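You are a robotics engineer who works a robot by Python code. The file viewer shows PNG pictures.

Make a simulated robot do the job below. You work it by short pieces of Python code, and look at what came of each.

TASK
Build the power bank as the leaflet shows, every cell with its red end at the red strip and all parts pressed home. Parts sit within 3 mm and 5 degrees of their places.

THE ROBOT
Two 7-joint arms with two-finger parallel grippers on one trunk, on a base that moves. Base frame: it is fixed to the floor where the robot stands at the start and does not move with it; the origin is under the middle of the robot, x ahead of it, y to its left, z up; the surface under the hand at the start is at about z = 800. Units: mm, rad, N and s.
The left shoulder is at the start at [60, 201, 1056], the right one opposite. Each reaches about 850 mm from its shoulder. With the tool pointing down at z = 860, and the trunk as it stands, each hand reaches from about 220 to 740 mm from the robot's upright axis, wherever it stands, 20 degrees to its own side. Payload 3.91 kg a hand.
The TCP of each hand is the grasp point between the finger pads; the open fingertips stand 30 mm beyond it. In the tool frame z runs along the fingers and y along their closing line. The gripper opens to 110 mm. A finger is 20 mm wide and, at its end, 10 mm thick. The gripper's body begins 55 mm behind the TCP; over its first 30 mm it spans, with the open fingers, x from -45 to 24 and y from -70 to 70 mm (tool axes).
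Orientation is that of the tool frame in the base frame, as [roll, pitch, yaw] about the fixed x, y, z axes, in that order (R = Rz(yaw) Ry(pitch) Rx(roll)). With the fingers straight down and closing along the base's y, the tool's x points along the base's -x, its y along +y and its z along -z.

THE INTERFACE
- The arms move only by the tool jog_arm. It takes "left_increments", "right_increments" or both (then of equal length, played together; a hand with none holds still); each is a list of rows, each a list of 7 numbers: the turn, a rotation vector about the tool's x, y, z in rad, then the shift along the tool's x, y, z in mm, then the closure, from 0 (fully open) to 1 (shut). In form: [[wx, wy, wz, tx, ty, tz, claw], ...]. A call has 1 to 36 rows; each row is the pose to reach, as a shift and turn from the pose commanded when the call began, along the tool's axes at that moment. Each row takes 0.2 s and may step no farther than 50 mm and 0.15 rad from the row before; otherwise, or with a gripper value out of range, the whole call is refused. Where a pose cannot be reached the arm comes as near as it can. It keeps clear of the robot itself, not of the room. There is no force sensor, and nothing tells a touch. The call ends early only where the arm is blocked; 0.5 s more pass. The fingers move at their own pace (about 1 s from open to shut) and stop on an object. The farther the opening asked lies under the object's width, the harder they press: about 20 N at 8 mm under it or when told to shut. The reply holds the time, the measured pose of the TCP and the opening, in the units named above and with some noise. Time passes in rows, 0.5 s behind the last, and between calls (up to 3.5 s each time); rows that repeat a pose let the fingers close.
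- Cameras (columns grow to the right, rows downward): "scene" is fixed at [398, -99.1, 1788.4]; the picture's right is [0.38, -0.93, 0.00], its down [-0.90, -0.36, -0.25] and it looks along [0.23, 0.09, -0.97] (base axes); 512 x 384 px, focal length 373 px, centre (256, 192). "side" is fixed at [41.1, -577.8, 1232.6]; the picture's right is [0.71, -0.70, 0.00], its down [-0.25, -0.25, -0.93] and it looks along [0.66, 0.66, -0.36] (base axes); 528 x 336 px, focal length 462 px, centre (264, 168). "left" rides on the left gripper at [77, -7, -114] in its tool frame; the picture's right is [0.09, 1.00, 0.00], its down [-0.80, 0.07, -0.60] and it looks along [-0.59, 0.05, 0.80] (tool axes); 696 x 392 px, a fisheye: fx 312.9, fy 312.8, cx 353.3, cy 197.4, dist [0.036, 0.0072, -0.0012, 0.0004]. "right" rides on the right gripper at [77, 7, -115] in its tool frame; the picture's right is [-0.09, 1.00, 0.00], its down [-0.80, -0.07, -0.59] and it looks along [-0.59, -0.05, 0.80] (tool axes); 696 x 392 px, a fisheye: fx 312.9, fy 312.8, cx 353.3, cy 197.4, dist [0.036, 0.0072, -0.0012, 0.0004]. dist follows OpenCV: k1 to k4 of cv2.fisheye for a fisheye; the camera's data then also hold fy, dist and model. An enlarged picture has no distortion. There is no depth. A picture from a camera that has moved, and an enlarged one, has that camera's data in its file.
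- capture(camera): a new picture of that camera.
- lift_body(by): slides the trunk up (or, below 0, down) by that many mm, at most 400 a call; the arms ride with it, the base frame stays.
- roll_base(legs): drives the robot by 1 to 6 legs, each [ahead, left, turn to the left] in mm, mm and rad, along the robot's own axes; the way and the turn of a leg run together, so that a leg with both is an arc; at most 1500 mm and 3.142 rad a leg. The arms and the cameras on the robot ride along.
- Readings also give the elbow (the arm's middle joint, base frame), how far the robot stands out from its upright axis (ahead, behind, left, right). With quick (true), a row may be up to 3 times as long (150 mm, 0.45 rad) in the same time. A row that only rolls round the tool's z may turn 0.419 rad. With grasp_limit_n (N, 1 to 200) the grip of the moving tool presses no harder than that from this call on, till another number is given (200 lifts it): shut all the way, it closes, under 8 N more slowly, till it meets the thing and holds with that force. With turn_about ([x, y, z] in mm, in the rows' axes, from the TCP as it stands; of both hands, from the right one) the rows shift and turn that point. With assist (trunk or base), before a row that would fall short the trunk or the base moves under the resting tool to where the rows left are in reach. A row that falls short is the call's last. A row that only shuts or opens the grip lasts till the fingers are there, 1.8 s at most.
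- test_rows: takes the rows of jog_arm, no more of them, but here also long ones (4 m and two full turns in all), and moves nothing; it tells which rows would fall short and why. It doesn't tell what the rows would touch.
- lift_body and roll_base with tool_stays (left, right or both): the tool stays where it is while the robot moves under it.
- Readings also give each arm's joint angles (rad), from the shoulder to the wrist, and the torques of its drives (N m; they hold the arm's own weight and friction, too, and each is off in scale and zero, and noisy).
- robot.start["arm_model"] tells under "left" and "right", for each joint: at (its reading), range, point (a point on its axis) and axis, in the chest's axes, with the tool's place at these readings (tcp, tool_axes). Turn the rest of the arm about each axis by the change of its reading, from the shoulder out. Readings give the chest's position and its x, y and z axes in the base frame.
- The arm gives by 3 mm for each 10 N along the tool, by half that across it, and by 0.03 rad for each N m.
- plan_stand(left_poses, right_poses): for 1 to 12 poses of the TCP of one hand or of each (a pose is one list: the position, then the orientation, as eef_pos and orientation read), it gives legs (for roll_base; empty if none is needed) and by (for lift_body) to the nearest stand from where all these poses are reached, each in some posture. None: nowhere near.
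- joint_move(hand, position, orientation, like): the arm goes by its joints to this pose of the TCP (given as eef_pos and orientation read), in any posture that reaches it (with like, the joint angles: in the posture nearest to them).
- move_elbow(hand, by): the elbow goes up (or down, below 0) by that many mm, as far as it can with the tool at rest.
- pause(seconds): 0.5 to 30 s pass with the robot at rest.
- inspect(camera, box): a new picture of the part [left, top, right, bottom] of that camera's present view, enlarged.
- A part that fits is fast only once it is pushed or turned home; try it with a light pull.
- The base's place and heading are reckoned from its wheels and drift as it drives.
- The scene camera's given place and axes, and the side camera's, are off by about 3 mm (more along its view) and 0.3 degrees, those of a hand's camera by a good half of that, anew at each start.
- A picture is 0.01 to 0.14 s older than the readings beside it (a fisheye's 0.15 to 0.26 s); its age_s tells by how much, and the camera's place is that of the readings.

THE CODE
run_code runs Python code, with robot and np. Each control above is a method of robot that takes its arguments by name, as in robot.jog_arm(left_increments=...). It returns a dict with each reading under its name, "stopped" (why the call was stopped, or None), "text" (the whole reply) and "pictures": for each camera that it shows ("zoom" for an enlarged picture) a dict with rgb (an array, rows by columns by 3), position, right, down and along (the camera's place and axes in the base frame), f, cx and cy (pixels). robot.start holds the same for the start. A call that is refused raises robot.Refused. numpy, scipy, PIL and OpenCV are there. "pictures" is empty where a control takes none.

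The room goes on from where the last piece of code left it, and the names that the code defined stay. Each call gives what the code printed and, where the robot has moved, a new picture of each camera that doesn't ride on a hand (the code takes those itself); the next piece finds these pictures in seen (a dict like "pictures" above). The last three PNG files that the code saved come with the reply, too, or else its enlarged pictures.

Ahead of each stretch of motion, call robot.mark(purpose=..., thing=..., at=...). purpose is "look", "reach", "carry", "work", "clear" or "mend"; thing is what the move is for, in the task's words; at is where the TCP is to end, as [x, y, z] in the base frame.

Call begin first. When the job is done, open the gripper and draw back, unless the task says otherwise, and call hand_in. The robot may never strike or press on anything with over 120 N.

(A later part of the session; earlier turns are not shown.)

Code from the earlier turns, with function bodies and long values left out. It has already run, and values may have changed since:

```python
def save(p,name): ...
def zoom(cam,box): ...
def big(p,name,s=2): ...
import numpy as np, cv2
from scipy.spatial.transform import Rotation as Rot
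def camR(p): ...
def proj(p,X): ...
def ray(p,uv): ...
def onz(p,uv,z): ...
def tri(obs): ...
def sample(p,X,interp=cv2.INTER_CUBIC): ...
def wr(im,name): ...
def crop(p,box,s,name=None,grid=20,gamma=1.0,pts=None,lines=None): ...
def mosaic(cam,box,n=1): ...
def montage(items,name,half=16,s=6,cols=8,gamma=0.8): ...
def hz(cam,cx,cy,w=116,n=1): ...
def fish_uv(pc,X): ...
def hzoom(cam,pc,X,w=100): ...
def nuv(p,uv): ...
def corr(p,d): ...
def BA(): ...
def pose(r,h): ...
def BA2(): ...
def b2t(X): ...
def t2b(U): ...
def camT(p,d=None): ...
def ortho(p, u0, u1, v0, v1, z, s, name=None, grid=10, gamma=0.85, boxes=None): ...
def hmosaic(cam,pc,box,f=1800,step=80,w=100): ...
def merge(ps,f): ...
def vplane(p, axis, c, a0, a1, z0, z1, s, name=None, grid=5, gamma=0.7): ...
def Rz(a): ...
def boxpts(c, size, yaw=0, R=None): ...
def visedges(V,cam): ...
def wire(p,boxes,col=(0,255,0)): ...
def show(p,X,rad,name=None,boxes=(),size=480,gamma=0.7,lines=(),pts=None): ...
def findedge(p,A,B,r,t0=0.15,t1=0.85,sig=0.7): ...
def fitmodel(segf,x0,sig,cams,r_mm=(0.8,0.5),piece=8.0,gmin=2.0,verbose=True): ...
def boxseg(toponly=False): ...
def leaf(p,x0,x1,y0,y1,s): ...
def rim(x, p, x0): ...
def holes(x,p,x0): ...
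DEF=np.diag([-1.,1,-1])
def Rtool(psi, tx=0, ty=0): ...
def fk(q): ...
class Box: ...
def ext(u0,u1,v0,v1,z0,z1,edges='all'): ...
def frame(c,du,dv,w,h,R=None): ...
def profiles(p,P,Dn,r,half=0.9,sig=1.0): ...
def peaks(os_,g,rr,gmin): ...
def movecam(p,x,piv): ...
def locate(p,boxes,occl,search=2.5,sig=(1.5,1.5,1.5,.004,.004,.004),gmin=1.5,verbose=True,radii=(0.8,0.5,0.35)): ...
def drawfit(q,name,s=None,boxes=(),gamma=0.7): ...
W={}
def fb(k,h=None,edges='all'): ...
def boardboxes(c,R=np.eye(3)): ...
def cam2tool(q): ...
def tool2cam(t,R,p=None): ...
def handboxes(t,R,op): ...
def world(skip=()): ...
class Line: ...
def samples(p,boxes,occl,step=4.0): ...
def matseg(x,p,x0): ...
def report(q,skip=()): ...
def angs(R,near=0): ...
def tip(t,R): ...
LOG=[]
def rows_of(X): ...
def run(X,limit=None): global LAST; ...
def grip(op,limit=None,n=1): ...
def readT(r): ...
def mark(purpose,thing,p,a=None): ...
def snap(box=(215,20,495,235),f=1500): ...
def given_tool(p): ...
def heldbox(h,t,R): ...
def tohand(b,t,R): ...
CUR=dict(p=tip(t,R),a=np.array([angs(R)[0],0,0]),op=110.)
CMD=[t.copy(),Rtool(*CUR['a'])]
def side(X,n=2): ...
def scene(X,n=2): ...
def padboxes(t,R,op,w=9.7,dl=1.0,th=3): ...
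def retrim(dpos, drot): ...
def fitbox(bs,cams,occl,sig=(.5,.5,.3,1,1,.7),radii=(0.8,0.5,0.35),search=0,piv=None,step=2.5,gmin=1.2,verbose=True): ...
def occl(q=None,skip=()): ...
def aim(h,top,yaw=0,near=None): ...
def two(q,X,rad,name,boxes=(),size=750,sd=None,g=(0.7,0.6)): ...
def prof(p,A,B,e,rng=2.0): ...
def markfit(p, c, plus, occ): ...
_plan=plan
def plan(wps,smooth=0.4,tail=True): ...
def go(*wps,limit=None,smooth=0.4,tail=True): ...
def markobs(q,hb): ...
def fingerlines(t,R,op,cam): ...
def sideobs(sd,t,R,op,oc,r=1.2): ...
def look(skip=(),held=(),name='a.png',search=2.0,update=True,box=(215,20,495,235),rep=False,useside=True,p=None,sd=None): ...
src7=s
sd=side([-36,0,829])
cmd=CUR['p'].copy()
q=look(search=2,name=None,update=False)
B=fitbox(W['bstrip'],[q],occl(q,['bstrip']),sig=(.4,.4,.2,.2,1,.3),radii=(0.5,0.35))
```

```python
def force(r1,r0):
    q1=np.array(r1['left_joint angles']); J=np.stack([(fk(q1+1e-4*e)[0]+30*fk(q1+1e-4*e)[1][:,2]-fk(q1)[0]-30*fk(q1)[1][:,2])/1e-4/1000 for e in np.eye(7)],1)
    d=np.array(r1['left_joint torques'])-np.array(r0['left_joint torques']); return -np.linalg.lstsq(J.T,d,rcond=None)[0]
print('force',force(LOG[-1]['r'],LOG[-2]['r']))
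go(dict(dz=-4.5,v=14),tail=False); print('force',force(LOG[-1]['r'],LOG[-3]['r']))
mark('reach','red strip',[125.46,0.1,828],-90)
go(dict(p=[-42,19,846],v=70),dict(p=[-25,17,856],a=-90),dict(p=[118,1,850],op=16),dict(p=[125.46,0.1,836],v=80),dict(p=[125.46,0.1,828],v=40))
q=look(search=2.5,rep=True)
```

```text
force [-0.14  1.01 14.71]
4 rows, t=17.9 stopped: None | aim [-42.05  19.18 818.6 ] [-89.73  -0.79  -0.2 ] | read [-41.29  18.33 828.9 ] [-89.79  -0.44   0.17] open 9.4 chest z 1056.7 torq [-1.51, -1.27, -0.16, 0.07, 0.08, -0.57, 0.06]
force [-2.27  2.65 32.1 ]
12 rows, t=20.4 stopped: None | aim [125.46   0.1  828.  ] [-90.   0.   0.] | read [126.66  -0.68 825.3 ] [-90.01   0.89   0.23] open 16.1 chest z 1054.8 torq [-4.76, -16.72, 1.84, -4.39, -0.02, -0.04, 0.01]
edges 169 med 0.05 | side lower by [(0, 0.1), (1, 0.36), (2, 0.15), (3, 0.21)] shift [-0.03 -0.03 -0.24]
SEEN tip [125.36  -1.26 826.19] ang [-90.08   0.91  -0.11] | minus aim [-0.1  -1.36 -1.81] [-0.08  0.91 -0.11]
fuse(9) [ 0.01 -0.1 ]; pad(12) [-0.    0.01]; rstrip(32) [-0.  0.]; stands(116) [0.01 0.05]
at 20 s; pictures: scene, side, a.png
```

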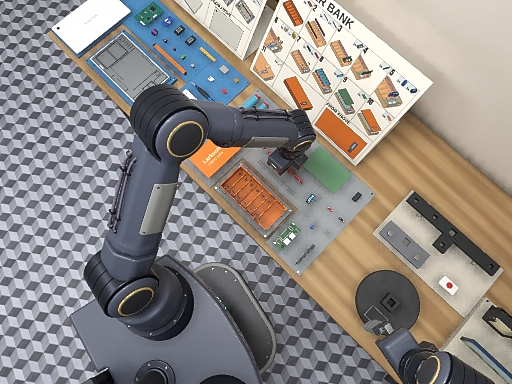

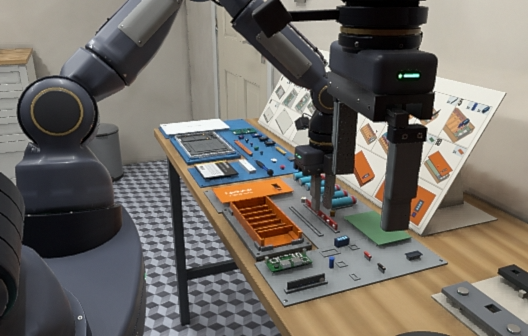

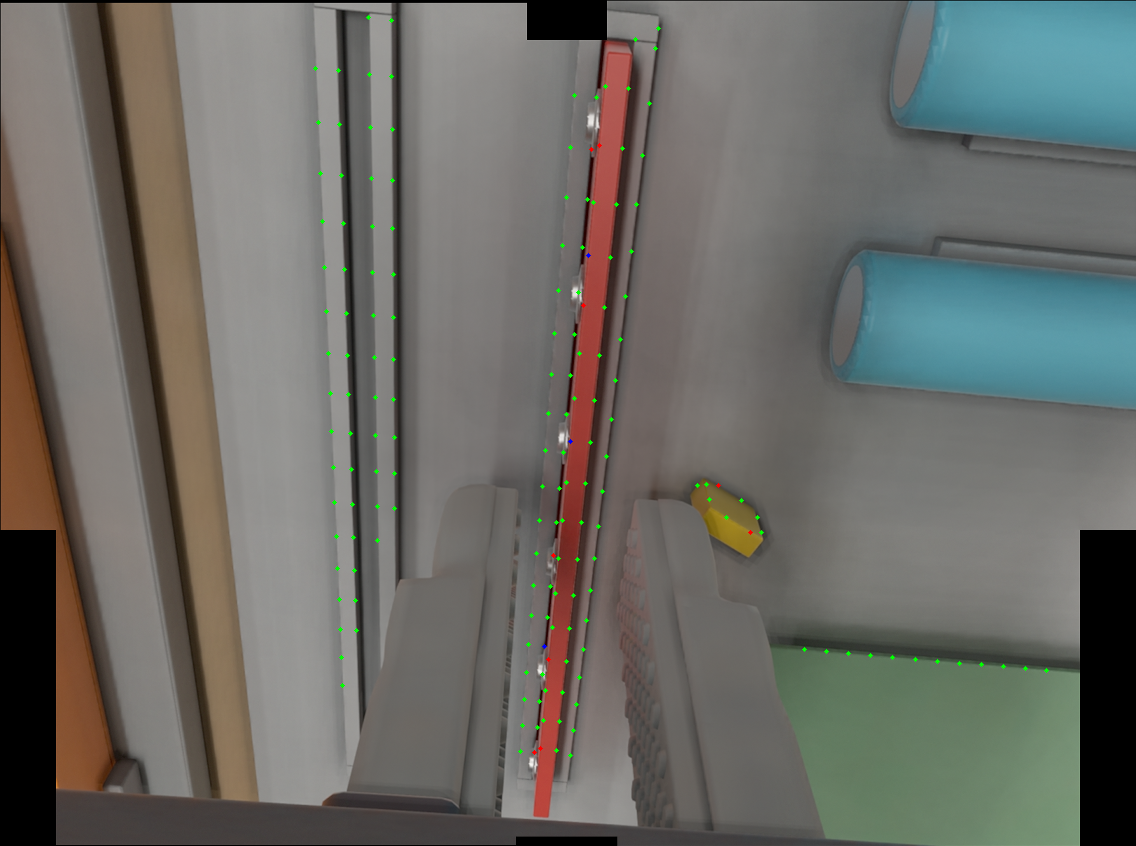

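```python
s=src7.replace("y*0.5]","y*0.5,Rot.from_matrix(RR@Rrd.T).as_rotvec()/0.005]").replace("q=tool2cam(t,R,p); wb=world(skip)","q=tool2cam(t,R,p); wb=world(skip); Rrd=readT(LAST)[1]")
src7=s; open('geo.py','a').write(src7); exec(src7)
mark('reach','red strip',[125.5,0.1,815.5],-90)
go(dict(p=[125.5,0.1,821],a=-90,op=12,v=35),dict(p=[125.5,0.1,815.5],v=25))
q=look(search=1.5,name=None,rep=True)
```

```text
5 rows, t=22.2 stopped: None | aim [125.5   0.1 815.5] [-90.   0.   0.] | read [126.23  -1.07 815.8 ] [-90.07   0.09   0.57] open 11.8 chest z 1054.8 torq [-5.13, -16.62, 2.12, -4.73, 0.0, 0.04, 0.02]
edges 166 med 0.05 | side lower by [(0, -0.57), (3, -0.36)] shift [0.03 0.11 0.36]
SEEN tip [124.34   1.15 814.76] ang [-90.01   0.1    0.37] | minus aim [-1.16  1.05 -0.74] [-0.01  0.1   0.37]
fuse(9) [ 0.01 -0.09]; pad(11) [0.   0.01]; rstrip(31) [-0.01 -0.04]; stands(115) [0.01 0.03]
at 22 s; pictures: scene, side, 402_zoom.png, 403_zoom.png, 404_zoom.png
```

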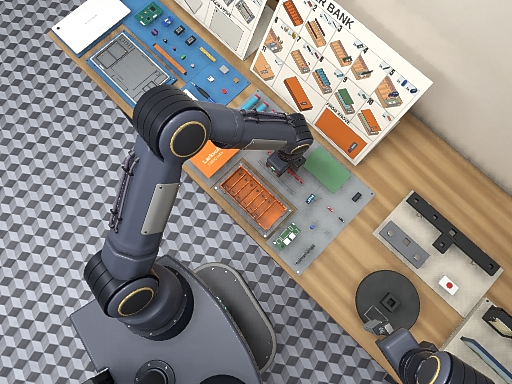

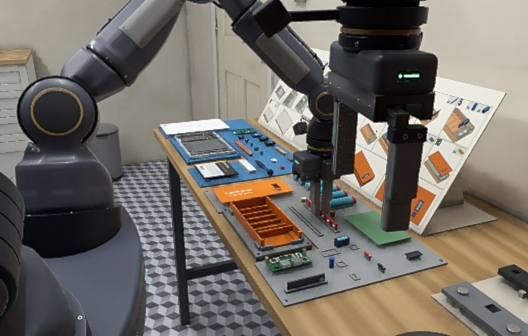

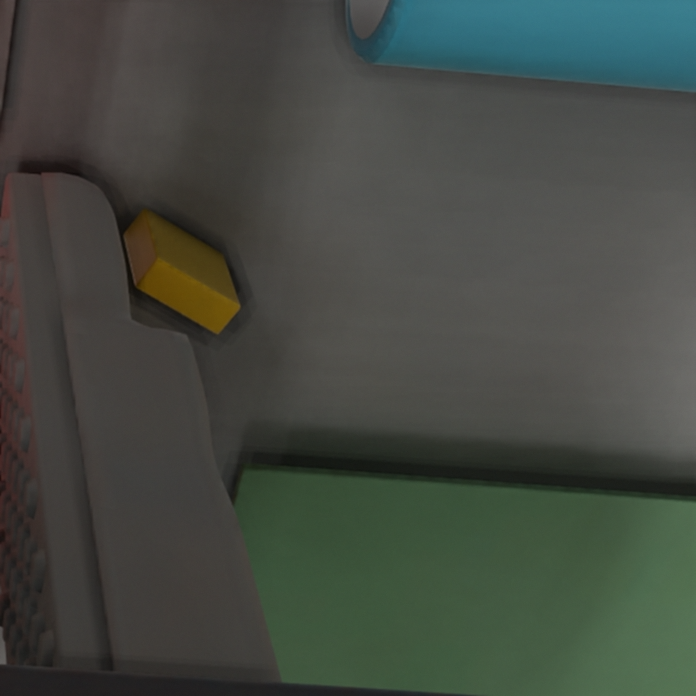

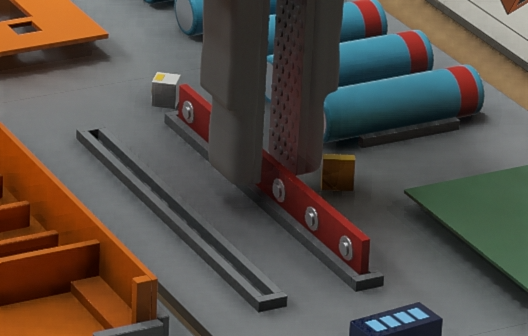

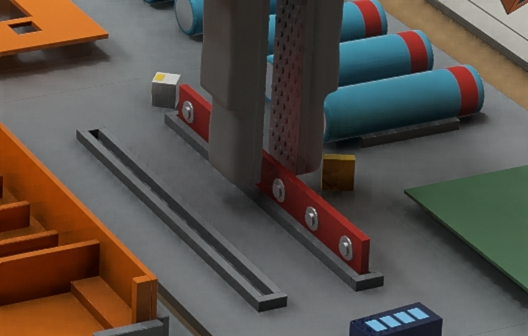

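```python
def tiny(): wr(np.zeros((8,8,3)),'a.png')
q=look(search=1.5,name=None,rep=True); print(q['age_s'],q['sd']['age_s'])
t,R=q['tool']; L=fingerlines(t,R,12,q['sd']['position'])
show(q['sd'],CUR['p']+[0,-5,0],(26,17),'a.png',[],900,0.5,lines=[(l.A,l.B) for l in L])
for e in LOG: print(tip(*e['cmd']),angs(e['cmd'][1],-90),'read',tip(*e['read'])-tip(*e['cmd']),'vis',None if e['vis'] is None else tip(*cam2tool(dict(position=e['vis'][0],right=e['vis'][1][0],down=e['vis'][1][1],along=e['vis'][1][2])))-tip(*e['cmd']))
```

```text
edges 166 med 0.05 | side lower by [(0, -0.56), (2, 0.25), (3, -0.35)] shift [0.03 0.14 0.39]
SEEN tip [124.34   1.18 814.79] ang [-90.01   0.09   0.35] | minus aim [-0.    0.03  0.03] [ 0.   -0.02 -0.02]
fuse(9) [ 0.01 -0.09]; pad(11) [0.   0.01]; rstrip(31) [-0.01 -0.05]; stands(115) [0.01 0.03]
0.229 0.115
[ 90.43  -0.02 836.  ] [-90.   0.   0.] read [-0.85  0.69  2.7 ] vis [-2.45  1.78  1.31]
[ 92.85  -1.78 814.29] [-90.19  -0.     0.02] read [-0.86  0.    1.61] vis [-2.7  1.   1. ]
[ 92.85  -1.78 814.29] [-90.19  -0.     0.02] read [ 0.01 -1.08  1.61] vis [-2.22  0.94  1.08]
[-33.24  16.79 848.56] [-90.19  -0.     0.02] read [-1.01 -0.12  1.65] vis [-2.03  1.39  3.3 ]
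[-33.01  16.29 840.73] [-90.21  -5.81   0.22] read [-1.01 -0.43  1.02] vis [-2.88  1.09  0.96]
[-32.99  16.35 833.26] [-90.06  -5.81   0.22] read [-0.41  0.11  2.08] vis [-2.92  0.95  1.1 ]
[-32.99  16.35 833.26] [-90.06  -5.81   0.22] read [-0.21 -0.03  1.78] vis [-2.69  0.99  0.25]
[-39.42  17.09 834.76] [-89.87   0.02   0.18] read [ 0.   -0.03 -0.06] vis [-2.33  2.08  0.57]
[-39.89  17.18 822.53] [-89.87   0.02   0.18] read [-1.49  1.28  6.57] vis [-2.57  1.62  5.97]
[-39.96  17.2  818.03] [-89.87   0.02   0.18] read [-1.33  1.13 10.87] vis None
[127.62  -2.34 824.93] [-90.15   0.81   0.37] read [-0.96  1.66  0.37] vis [-2.26  1.09  1.25]
[127.78  -0.9  814.26] [-90.07  -0.1    0.48] read [-1.55 -0.17  1.54] vis [-3.44  2.08  0.53]
at 22 s; pictures: a.png
```

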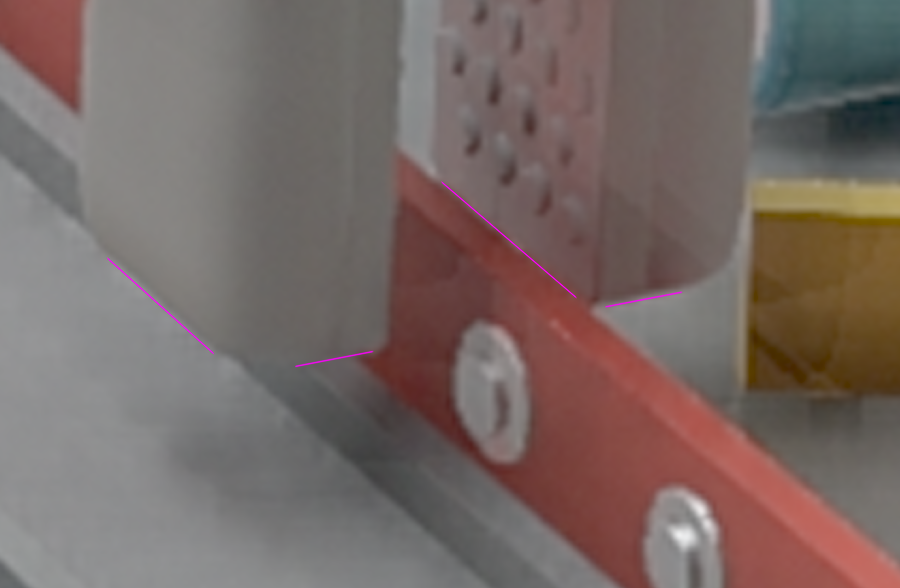

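```python
X=plan([dict(p=[125.6,0.4,815.3],op=8,t=0.2)],smooth=0.2); X=np.vstack([X,np.r_[X[-1][:6],0]])
run(X,limit=8)
q=look(search=1.2,name=None,skip=['rstrip'])
B=fitbox([Box([125.46,0.1,818.6],[3,128.1,15.9])],[q,side([125,-20,815])],occl(q,['rstrip']),sig=(.5,.4,.15,.15,4,.5),radii=(0.8,0.5,0.35))
H=tohand(B[0],*q['tool']); print(H.c,Rot.from_matrix(H.R@DEF@Rz(90)).as_rotvec(degrees=True))
two(q,CUR['p']+[0,25,0],(30,40),'a.png',B,size=550)
```

```text
4 rows, t=24.9 stopped: None | aim [125.6   0.4 815.3] [-90.01   0.09   0.35] | read [126.8   -0.59 816.  ] [-90.07   0.09   0.63] open 3.5 chest z 1054.8 torq [-4.85, -15.86, 1.67, -5.69, -0.13, -0.45, 0.01]
edges 132 med 0.04 | side lower by [(0, -0.68), (1, -0.25), (2, -0.39), (3, 1.05)] shift [0.08 0.07 0.38]
SEEN tip [125.59  -0.3  815.22] ang [-90.01   0.17   0.29] | minus aim [-0.01 -0.7  -0.08] [-0.    0.08 -0.07]
fit n [38, 50] med 0.07 moved [ 0.57  0.18 -0.01 -0.07  1.22  0.02] -> top [126.03   0.28 818.59] rpy [-0.07  1.22  0.02]
[ 0.6   0.43 26.63] [ 1.05 -0.36 -0.03]
at 25 s; pictures: scene, side, a.png
```

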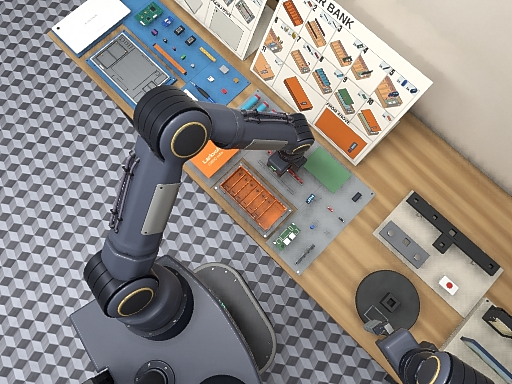

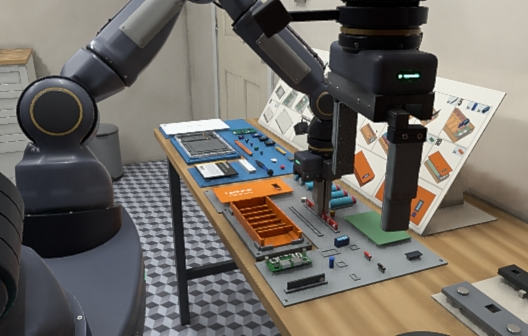

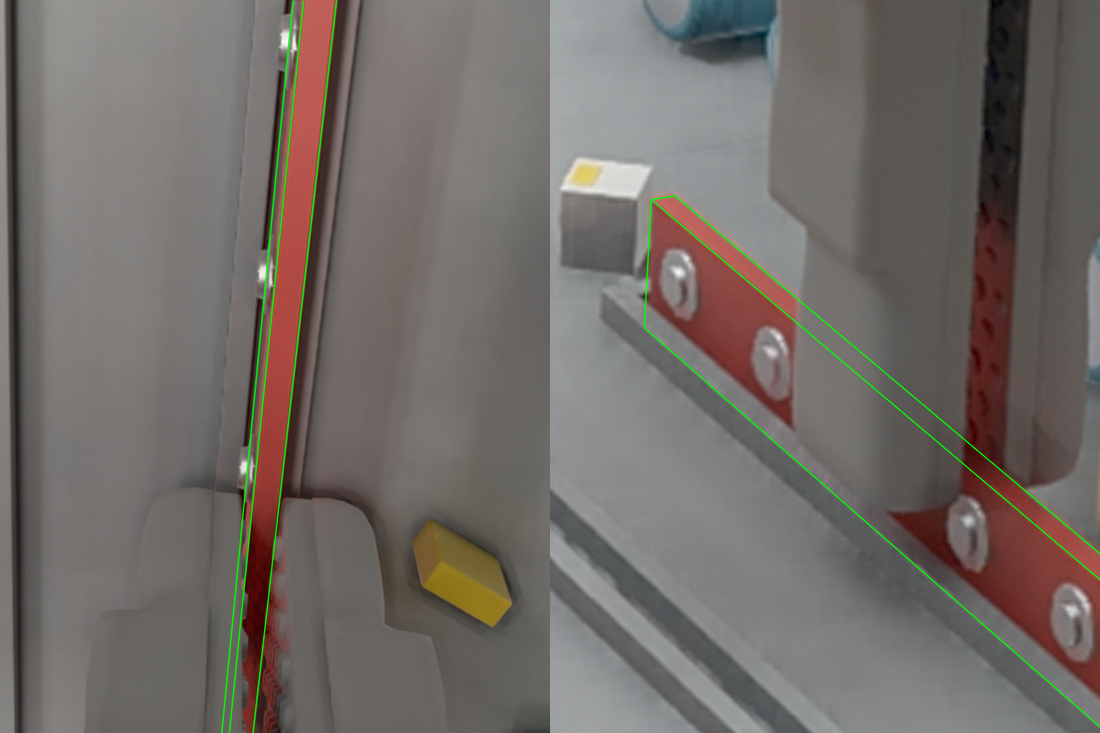

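```python
def vistool(e): return cam2tool(dict(position=e['vis'][0],right=e['vis'][1][0],down=e['vis'][1][1],along=e['vis'][1][2]))
def offsets(n=10):
    E=[e for e in LOG if e['vis'] is not None]; D=[]
    for e in E:
        t,R=vistool(e); a=angs(e['cmd'][1],-45); D.append(np.r_[tip(t,R)-tip(*e['cmd']),angs(R,a[0])-a])
    D=np.array(D); return D[np.abs(D[:,2]-np.median(D[:,2]))<1.8][-n:]
def recentre():
    m=np.median(offsets(),0); CUR['p']=tip(*CMD)+m[:3]; CUR['a']=angs(CMD[1],CUR['a'][0])+m[3:]
print(offsets(20))
del W['rstrip']; recentre()
p,a=aim(H,[35.3,18.2,846.5]); print(p,a)
mark('carry','red strip',p,a)
go(dict(dz=16,v=60),dict(p=[108,3,858],a=a),dict(p=[p[0]+3,p[1],860]),dict(p=p+[0,0,8],v=60),dict(p=p,v=30))
q=look(held=[H],search=2,name=None)
B=fitbox([heldbox(H,*q['tool'])],[q,side(CUR['p']+[0,-20,-8])],occl(q),sig=(.5,.4,.6,.6,4,.7),radii=(0.9,0.7,0.5,0.35))
two(q,CUR['p']+[0,25,-5],(35,45),'a.png',B,size=650)
```

```text
[[-2.45  1.78  1.31  0.19  0.   -0.02]
 [-2.7   1.    1.    0.38  0.44 -0.25]
 [-2.22  0.94  1.08  0.24  0.1  -0.27]
 [-2.88  1.09  0.96  0.01  0.1  -0.2 ]
 [-2.92  0.95  1.1  -0.13  0.14 -0.12]
 [-2.69  0.99  0.25 -0.13 -0.02 -0.18]
 [-2.33  2.08  0.57  0.14 -0.81 -0.38]
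 [-2.26  1.09  1.25  0.07  0.1  -0.48]
 [-3.44  2.08  0.53  0.06  0.18 -0.13]
 [-3.45  1.38  0.45  0.06  0.27 -0.2 ]]
[ 34.94  17.63 843.12] [-90.03  -1.05   0.36]
10 rows, t=27.0 stopped: None | aim [ 34.94  17.63 843.12] [-90.03  -1.05   0.36] | read [ 36.56  16.33 842.81] [-90.07  -0.95   0.57] open 2.7 chest z 1054.8 torq [-4.08, -12.23, 1.26, -3.92, -0.05, 0.0, 0.07]
edges 287 med 0.05 | side lower by [(2, 1.16), (3, 0.98)] shift [-0.51 -0.12 -0.49]
SEEN tip [ 34.62  18.09 843.78] ang [-90.08  -1.4    0.47] | minus aim [-0.31  0.47  0.65] [-0.05 -0.35  0.11]
fit n [52, 51] med 0.07 moved [ 0.05 -0.11 -1.   -0.41 -2.94  0.07] -> top [ 35.02  18.55 846.16] rpy [-0.3  -3.29  0.03]
at 27 s; pictures: scene, side, a.png
```

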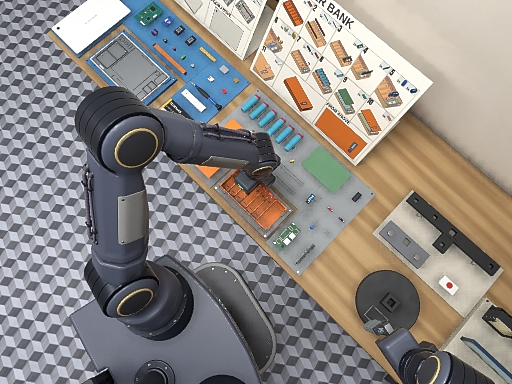

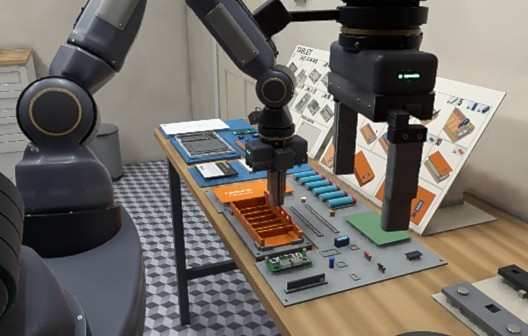

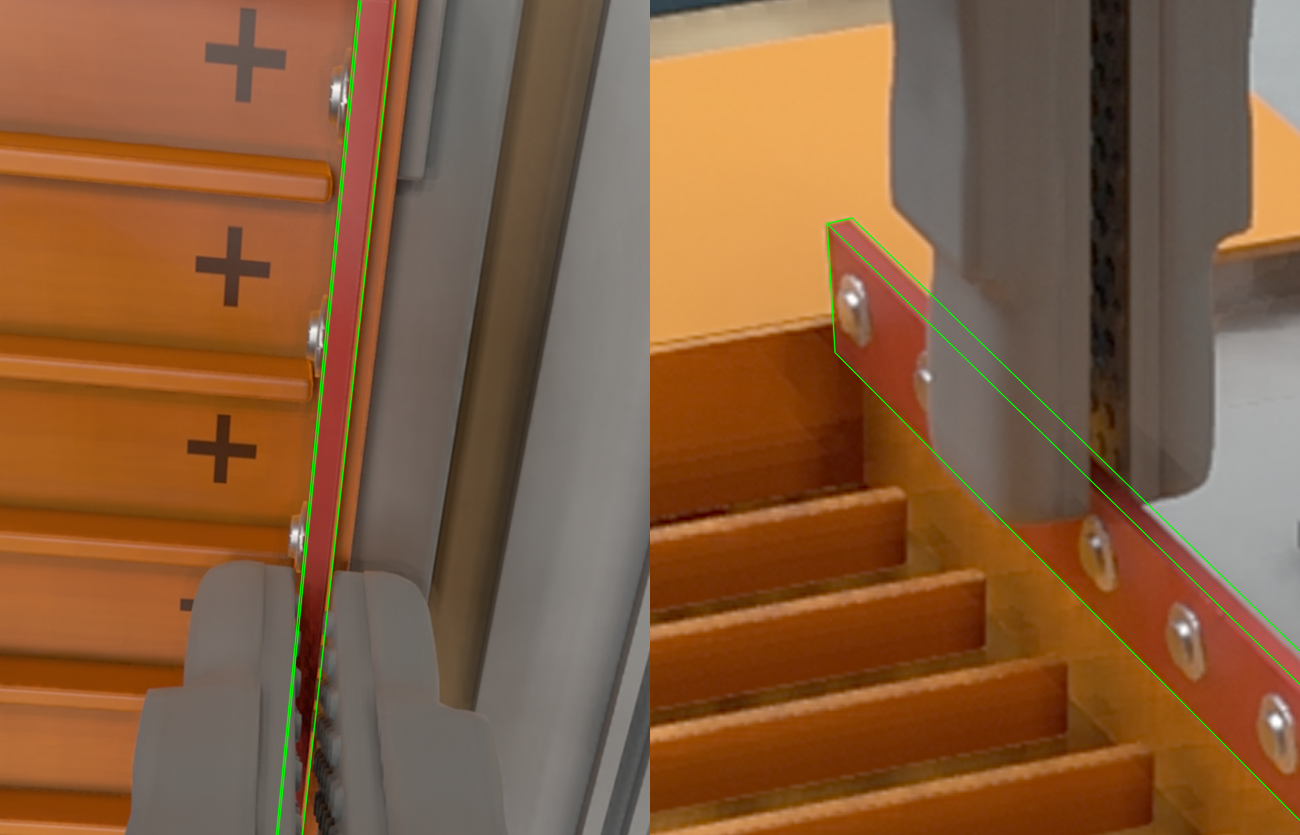

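```python
qold=q
q=look(held=[H],search=2,name='b.png',useside=False,update=False,rep=True); print(q['age_s'])
q=look(held=[H],search=2,name=None,p=q,update=False)
B=fitbox([heldbox(H,*q['tool'])],[q,side(CUR['p']+[0,-20,-8])],occl(q),sig=(.5,.4,.6,.6,4,.7),radii=(0.9,0.7,0.5,0.35))
t,R=q['tool']; L=fingerlines(t,R,2.7,q['sd']['position'])
show(q['sd'],CUR['p']+[0,-5,0],(26,17),'a.png',[],900,0.5,lines=[(l.A,l.B) for l in L]);
```

```text
edges 287 med 0.05
SEEN tip [ 35.14  18.22 844.27] ang [-90.06  -0.83   0.42] | minus aim [0.52 0.12 0.49] [ 0.02  0.56 -0.05]
case(53) [-0.04 -0.05]; marks(48) [0.03 0.01]; stands(152) [-0.01  0.18]; bstrip(34) [ 0.01 -0.  ]
0.228
edges 287 med 0.05 | side lower by [(2, 0.16), (3, 0.97)] shift [-0.53 -0.09 -0.47]
SEEN tip [ 34.61  18.13 843.8 ] ang [-90.08  -1.4    0.44] | minus aim [-0.01  0.03  0.02] [-0.01 -0.   -0.03]
fit n [51, 47] med 0.05 moved [ 0.09 -0.14 -0.98 -0.38 -2.79  0.08] -> top [ 35.05  18.56 846.2 ] rpy [-0.29 -3.14  0.03]
at 27 s; pictures: b.png, a.png
```

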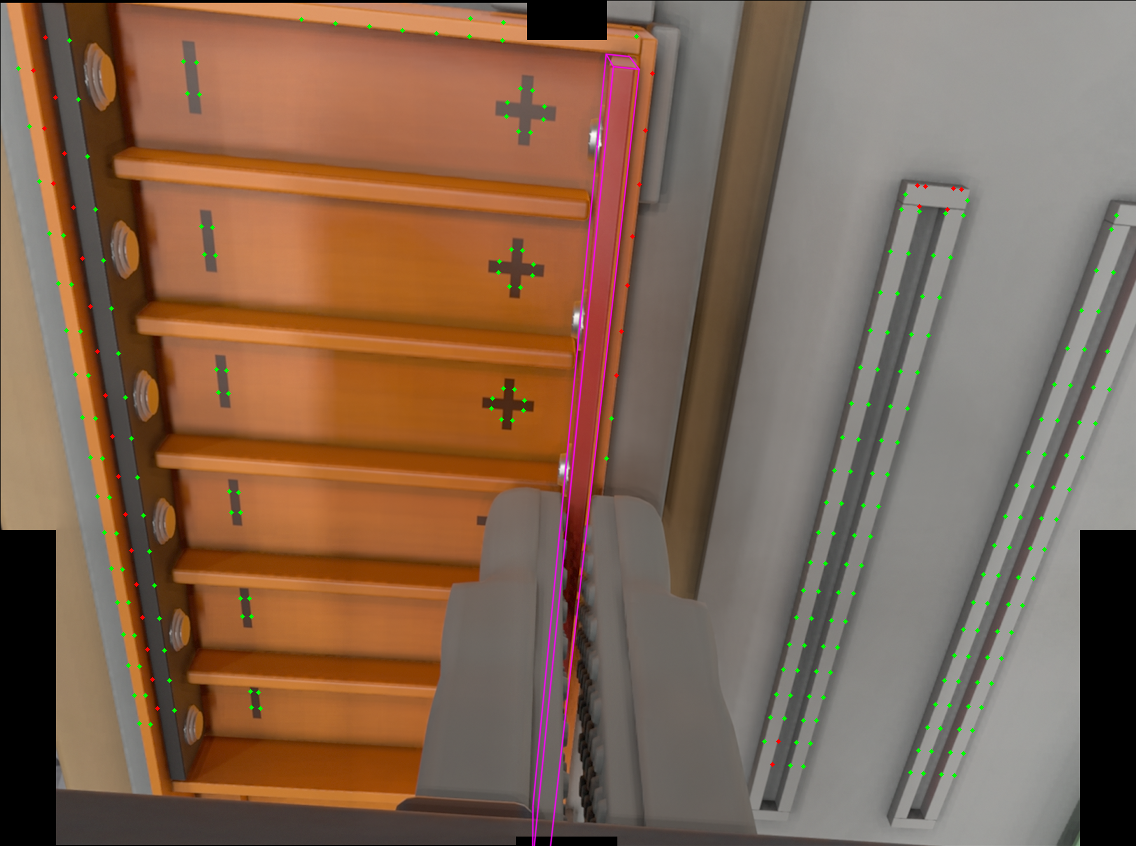

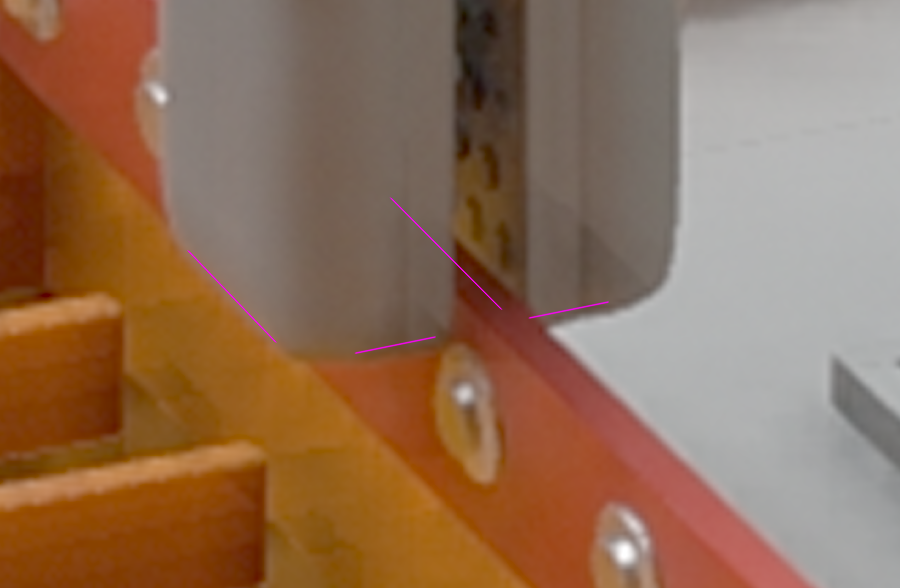

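```python
src8='''
def plan(wps,smooth=0.4,tail=2):
    X=_plan(wps,smooth)
    if tail and len(X)>1 and np.linalg.norm(X[-1][:3]-X[-2][:3])<0.3: tail-=1
    return np.vstack([X]+[X[-1]]*int(tail))
def go(*wps,limit=None,smooth=0.4,tail=2): return run(plan(list(wps),smooth,tail),limit)
def look(skip=(),held=(),name=None,search=2.0,update=True,box=(215,20,495,235),rep=False,useside=True,p=None,sd=None):
    p=p or snap(box); R=Rtool(*CUR['a']); t=CUR['p']-30*R[:,2]; op=CUR.get('opm',CUR['op'])
    q=tool2cam(t,R,p); wb=world(skip)
    for it in range(2):
        ow=[(b,0) for b in wb]; oh=[(heldbox(h,t,R),0.6) for h in held]; oc=ow+[(b,1.0) for b in handboxes(t,R,op)]+oh
        q=locate(q,wb,oc,search=search if it==0 else 0,sig=(2,2,2,.01,.01,.01),verbose=False,radii=(0.8,0.6,0.4) if it==0 else (0.45,0.35)); t,R=cam2tool(q)
    f=q['fit']; msg='edges %d med %.2f'%(len(f['res']),np.median(np.abs(f['res']))); dz=0
    q['tool']=(t,R)
    if useside:
        sd=sd or side(tip(t,R)); q['sd']=sd; L=fingerlines(t,R,op,sd['position']); hb=[(Box(b.c,b.size-[1.6,2.4,.5],R=b.R),0) for b in handboxes(t,R,op)[:4:2]]
        P,Dn,ID=samples(sd,L,ow+oh+hb,step=1.5)
        if len(P)>=3:
            k=sd['f']/((P-sd['position'])@camR(sd)[2]); m,n,os_,g=profiles(sd,P,Dn,2.2*k.max(),half=0.6,sig=0.8); J=((proj(sd,P+[0,0,1])-m)*n).sum(1)
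            zs=np.arange(-1.8,1.01,0.05); G=np.array([[np.interp(z*J[i],os_,g[i]) for i in range(len(P))] for z in zs]); G=G/(G.max(0)+3)
            dz=zs[G.mean(1).argmax()]; msg+=' | side dz %.2f'%dz+' per line '+str([(int(i),round(float(zs[G[:,ID==i].mean(1).argmax()]),2)) for i in np.unique(ID)])
            dz=float(np.clip(dz,-1.8,0.5)); dz=dz if dz<-0.3 else dz*0.5
    late=dict(q); late['position']=q['position']+[0,0,dz]; late['tool']=(t+[0,0,dz],R); q['late']=late; t=t+[0,0,dz]
    a=angs(R,CUR['a'][0]); print(msg); print('SEEN tip',tip(t,R),'ang',a,'| minus aim',tip(t,R)-CUR['p'],a-CUR['a'],'| minus cmd',tip(t,R)-tip(*CMD))
    if LOG: LOG[-1]['vis']=(np.asarray(late['position']).copy(),camR(q))
    if update: CUR['p']=tip(t,R); CUR['a']=a
    if rep: report(q,skip)
    if name: drawfit(q,name,boxes=[heldbox(h,*q['tool']) for h in held],s=0.7)
    else: tiny()
    return q
def fitheld(q,H,sd=None,**kw):
    L=q['late']; Hs=H if isinstance(H,list) else [H]
    B=fitbox([heldbox(h,*L['tool']) for h in Hs],[L,sd or q['sd']],occl(L),**kw); Hn=[tohand(b,*L['tool']) for b in B]
    return B,(Hn if isinstance(H,list) else Hn[0])
'''
open('geo.py','a').write(src8); exec(src8)
q=look(held=[H],search=2,p=q)
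B,H=fitheld(q,H,side(CUR['p']+[0,-20,-8]),sig=(.5,.4,.6,.6,4,.7),radii=(0.9,0.7,0.5,0.35)); print(H.c)
print('bottom centre',B[0].V[4:].mean(0))
```

```text
edges 287 med 0.05 | side dz -1.40 per line [(2, -1.35), (3, -1.45)]
SEEN tip [ 35.14  18.22 842.87] ang [-90.06  -0.83   0.42] | minus aim [ 0.52  0.12 -0.91] [ 0.02  0.56 -0.05] | minus cmd [-2.46  1.67  0.83]
fit n [33, 73] med 0.03 moved [-0.29  0.58 -1.03 -0.17 -5.79  0.05] -> top [ 35.23  19.37 845.21] rpy [-0.1  -5.57  0.03]
[ 1.17  0.12 27.67]
bottom centre [ 36.77  19.34 829.39]
at 27 s; pictures: a.png
```

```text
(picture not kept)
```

```python
L=q['late']; sd=side(CUR['p']+[0,-20,-8]); V=[B[0].V]
a=show(L,[35,76,840],(12,12),None,V,600,0.7); b=show(sd,[35,-40,838],(16,16),None,V,600,0.7); c=show(side([35,70,838]),[35,75,838],(16,16),None,V,600,0.7)
wr(np.hstack([a[:600,:600],b[:600,:600],c[:600,:600]]),'a.png')
```

```text
at 27 s; pictures: a.png
```

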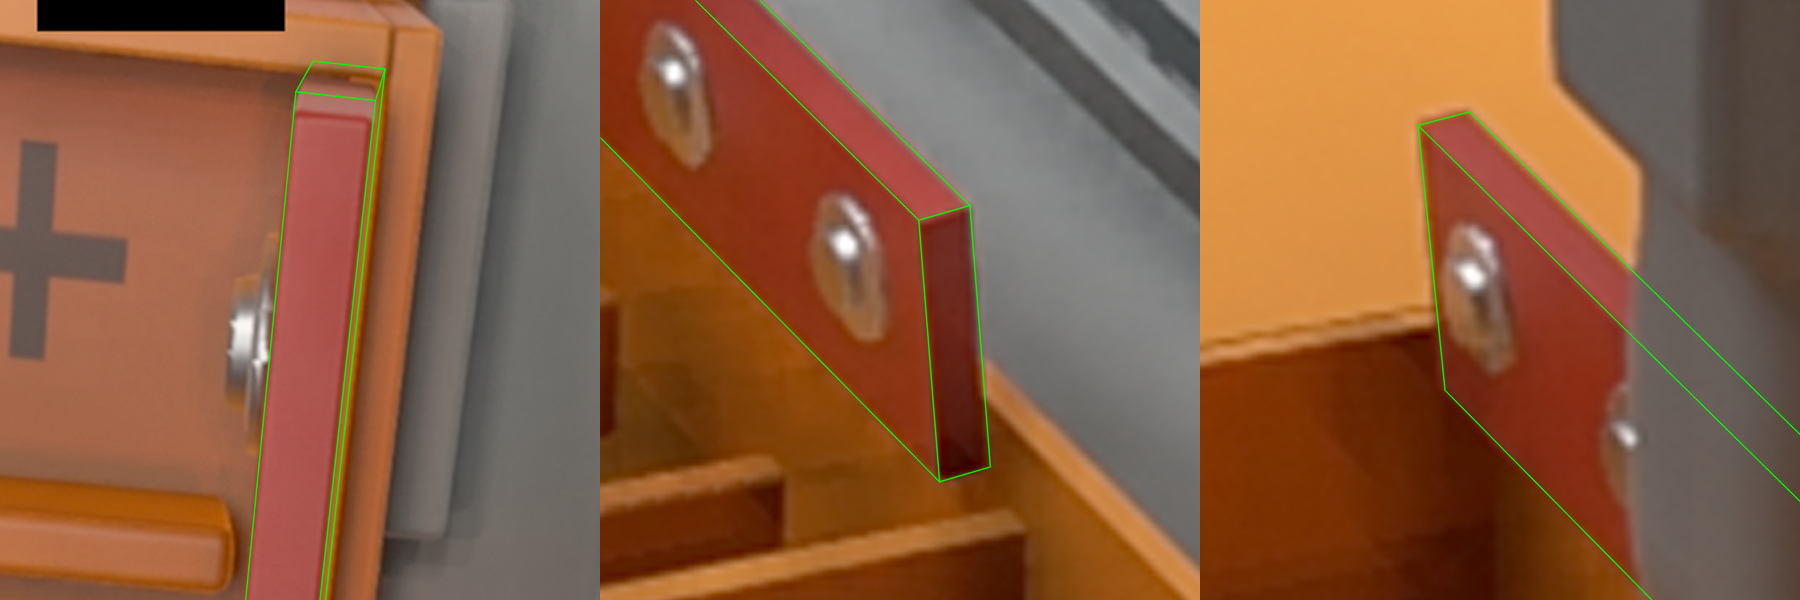

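```python
b=B[0]; b.c[1]=18.55; b.c[2]+=0.4; H=tohand(b,*L['tool'])
B,H=fitheld(q,H,sd,sig=(.3,.05,.4,.4,1.5,.3),radii=(0.5,0.35))
p,a=aim(H,[35.7,18.2,841.5]); a[0]=CUR['a'][0]; a[2]=CUR['a'][2]; print(p,a)
go(dict(p=[p[0],p[1],CUR['p'][2]-0.5],a=a,t=0.4),dict(p=p,v=18),smooth=0.3)
q=look(held=[H],search=1.5)
sd=side(CUR['p']+[0,-20,-8]); B,H=fitheld(q,H,sd,sig=(.3,.1,.4,.4,1.5,.3),radii=(0.6,0.5,0.35)); print('bottom',B[0].V[4:].mean(0))
V=[B[0].V]; a_=show(q['late'],[35,76,838],(12,12),None,V,500,0.7); b_=show(sd,[35,-40,835],(16,16),None,V,500,0.7); wr(np.hstack([a_[:500,:500],b_[:500,:500]]),'a.png')
```

```text
fit n [38, 73] med 0.04 moved [-0.03  0.64 -0.34 -0.03  0.06 -0.03] -> top [ 35.19  19.19 845.27] rpy [-0.13 -5.51  0.  ]
[ 35.42  17.23 839.11] [-90.06   4.68   0.42]
7 rows, t=28.7 stopped: None | aim [ 35.42  17.23 839.11] [-90.06   4.68   0.42] | read [ 36.86  15.36 840.3 ] [-90.07   4.5    0.74] open 2.7 chest z 1054.8 torq [-4.68, -14.2, 1.63, -4.25, 0.03, 0.06, 0.06]
edges 264 med 0.05 | side dz 0.10 per line [(0, 0.25), (2, 0.1), (3, -0.1)]
SEEN tip [ 35.48  17.18 838.9 ] ang [-90.1    4.42   0.59] | minus aim [ 0.06 -0.05 -0.21] [-0.04 -0.25  0.17] | minus cmd [-2.42  1.61  0.62]
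fit n [52, 81] med 0.06 moved [ 0.08 -0.23  0.07  0.03  0.25  0.07] -> top [ 35.83  17.92 841.37] rpy [ 0.08 -0.    0.06]
bottom [ 35.83  17.94 825.47]
at 29 s; pictures: scene, side, a.png
```

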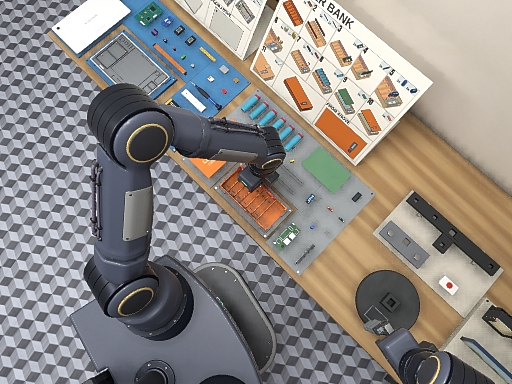

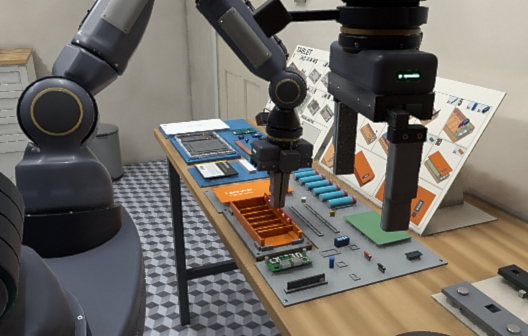

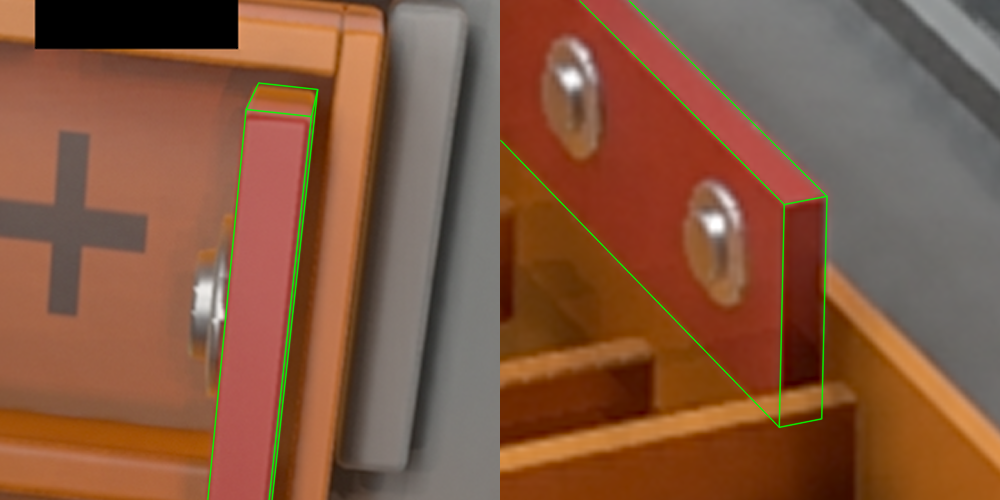

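```python
X=plan([dict(p=CUR['p']+[0.4,0.4,-4.8],v=16)],0.3,tail=1); X=np.vstack([X,np.r_[X[-1][:6],10]]); run(X)
q=look(search=1.0)
sd=side([36,-5,825],4); SDR1=sd
B=fitbox([Box([36.2,18.1,829.2],[3,128.1,15.9])],[q,sd],occl(q),sig=(.6,.5,1.0,.3,3,.4),search=1.2,radii=(0.6,0.5,0.35))
V=[B[0].V]; a_=show(q,[35,70,829],(16,16),None,V,600,0.7); b_=show(sd,[35,-25,825],(30,30),None,V,600,0.7); wr(np.hstack([a_[:600,:600],b_[:600,:600]]),'a.png'); QR1=q
```

```text
6 rows, t=30.4 stopped: None | aim [ 35.88  17.58 834.1 ] [-90.1    4.42   0.59] | read [ 38.25  15.82 835.7 ] [-90.07   4.56   0.69] open 9.7 chest z 1054.8 torq [-3.5, -12.32, 1.39, -4.33, 0.04, 0.11, -0.04]
edges 259 med 0.07 | side dz 0.15 per line [(0, -0.3), (1, -1.15), (2, -0.25), (3, 0.4)]
SEEN tip [ 35.02  17.28 834.7 ] ang [-90.09   4.34   0.66] | minus aim [-0.86 -0.3   0.6 ] [ 0.01 -0.08  0.07] | minus cmd [-3.28  1.31  1.22]
fit n [71, 46] med 0.08 moved [ 0.34  0.57 -0.34 -0.3  -0.61 -0.1 ] -> top [ 36.54  18.67 828.86] rpy [-0.3  -0.61 -0.1 ]
at 30 s; pictures: scene, side, a.png
```

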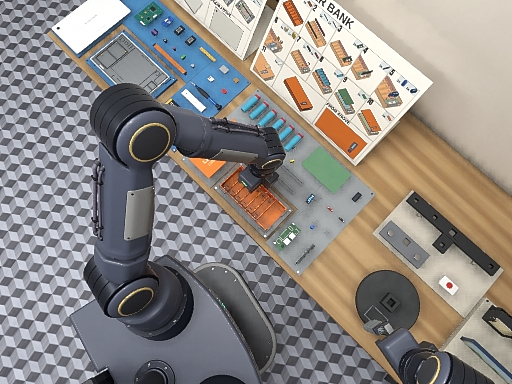

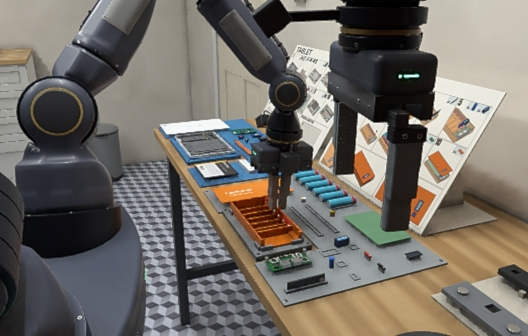

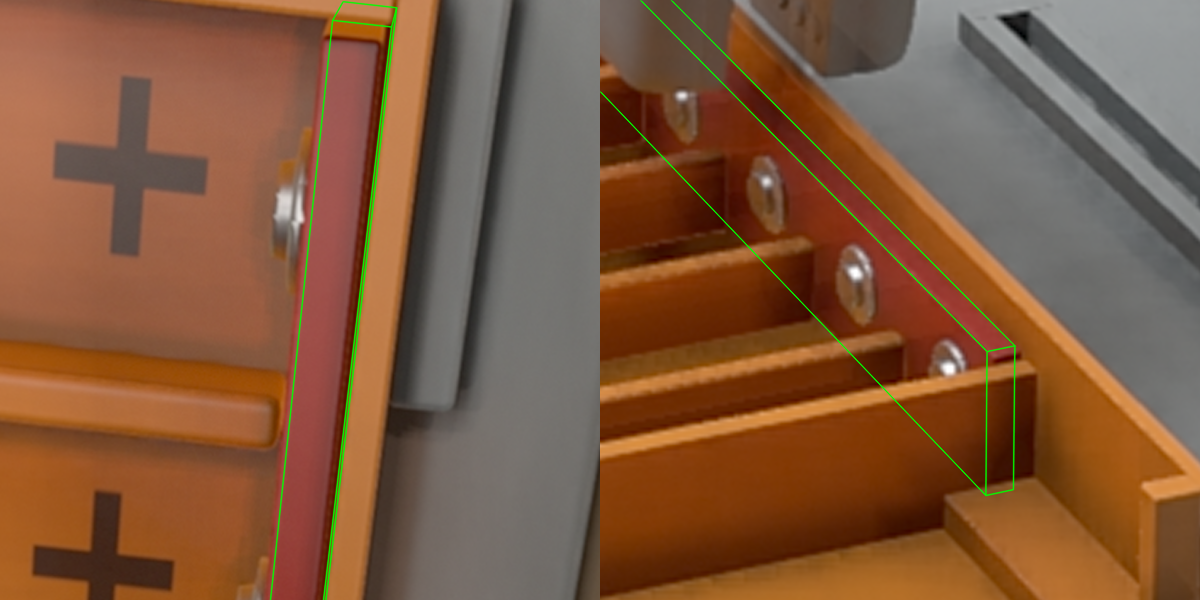

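```python
W['rstrip']=[Box([36.3,17.7,829.15],[3,128.1,15.9],0,'top')]
FREE=LOG[-1]['r']
def under(zt,**kw):
    cmd=CUR['p'].copy(); CUR['p']=np.r_[cmd[:2],zt]; q=look(update=False,**kw); CUR['p']=cmd; LOG[-1]['vis']=None; print('force',force(LOG[-1]['r'],FREE)); return q
recentre(); mark('work','red strip',[41.9,18,829],-90)
go(dict(p=[37.5,17.7,837.5],a=[-90,2.5,0],v=40),dict(p=[41.9,18,837.5],a=-90,v=40),dict(p=[41.9,18,830],v=30),dict(p=[41.9,18,818.8],v=16),smooth=0.3,tail=1)
q=under(828.5,search=1.5)
sd=side([36,-5,825],4); SDR2=sd
def shift(p1,p2,X,h=20):
    u1=proj(p1,X); u2=proj(p2,X); w=cv2.createHanningWindow((2*h,2*h),cv2.CV_32F)
    g=lambda p,u:cv2.getRectSubPix(cv2.cvtColor(p['rgb'].astype(np.float32),cv2.COLOR_RGB2GRAY),(2*h,2*h),(float(u[0]-.5),float(u[1]-.5)))
    k=p1['f']/np.linalg.norm(np.array(X)-p1['position']); return np.array(cv2.phaseCorrelate(g(p1,u1),g(p2,u2),w)[0])/k
for v in (-37,-15): print('stud shift mm',shift(SDR1,SDR2,[34,v,821.5],10))
a_=show(SDR1,[35,-25,825],(22,22),None,[],600,0.7); b_=show(SDR2,[35,-25,825],(22,22),None,[],600,0.7); wr(np.hstack([a_[:600,:600],b_[:600,:600]]),'a.png')
a_=show(QR1,[35,75,829],(10,10),None,[W['rstrip'][0].V],600,0.7); b_=show(q,[35,75,829],(10,10),None,[W['rstrip'][0].V],600,0.7); wr(np.hstack([a_[:600,:600],b_[:600,:600]]),'b.png')
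```

```text
9 rows, t=32.3 stopped: None | aim [ 41.9  18.  818.8] [-90.   0.   0.] | read [ 42.59  16.71 829.  ] [-90.07   0.09   0.17] open 10.8 chest z 1057.0 torq [-2.15, -3.42, 0.13, -0.71, 0.13, -0.93, 0.06]
edges 244 med 0.07 | side dz 0.20 per line [(0, -0.3), (1, 0.4), (2, -0.45), (3, 0.4)]
SEEN tip [ 41.67  18.25 828.97] ang [-90.09  -0.06   0.1 ] | minus aim [-0.23  0.25  0.47] [-0.09 -0.06  0.1 ] | minus cmd [-3.04  1.55 10.88]
force [-2.39  3.09 25.42]
stud shift mm [0.13 0.17]
stud shift mm [0.17 0.18]
at 32 s; pictures: scene, side, a.png, b.png
```

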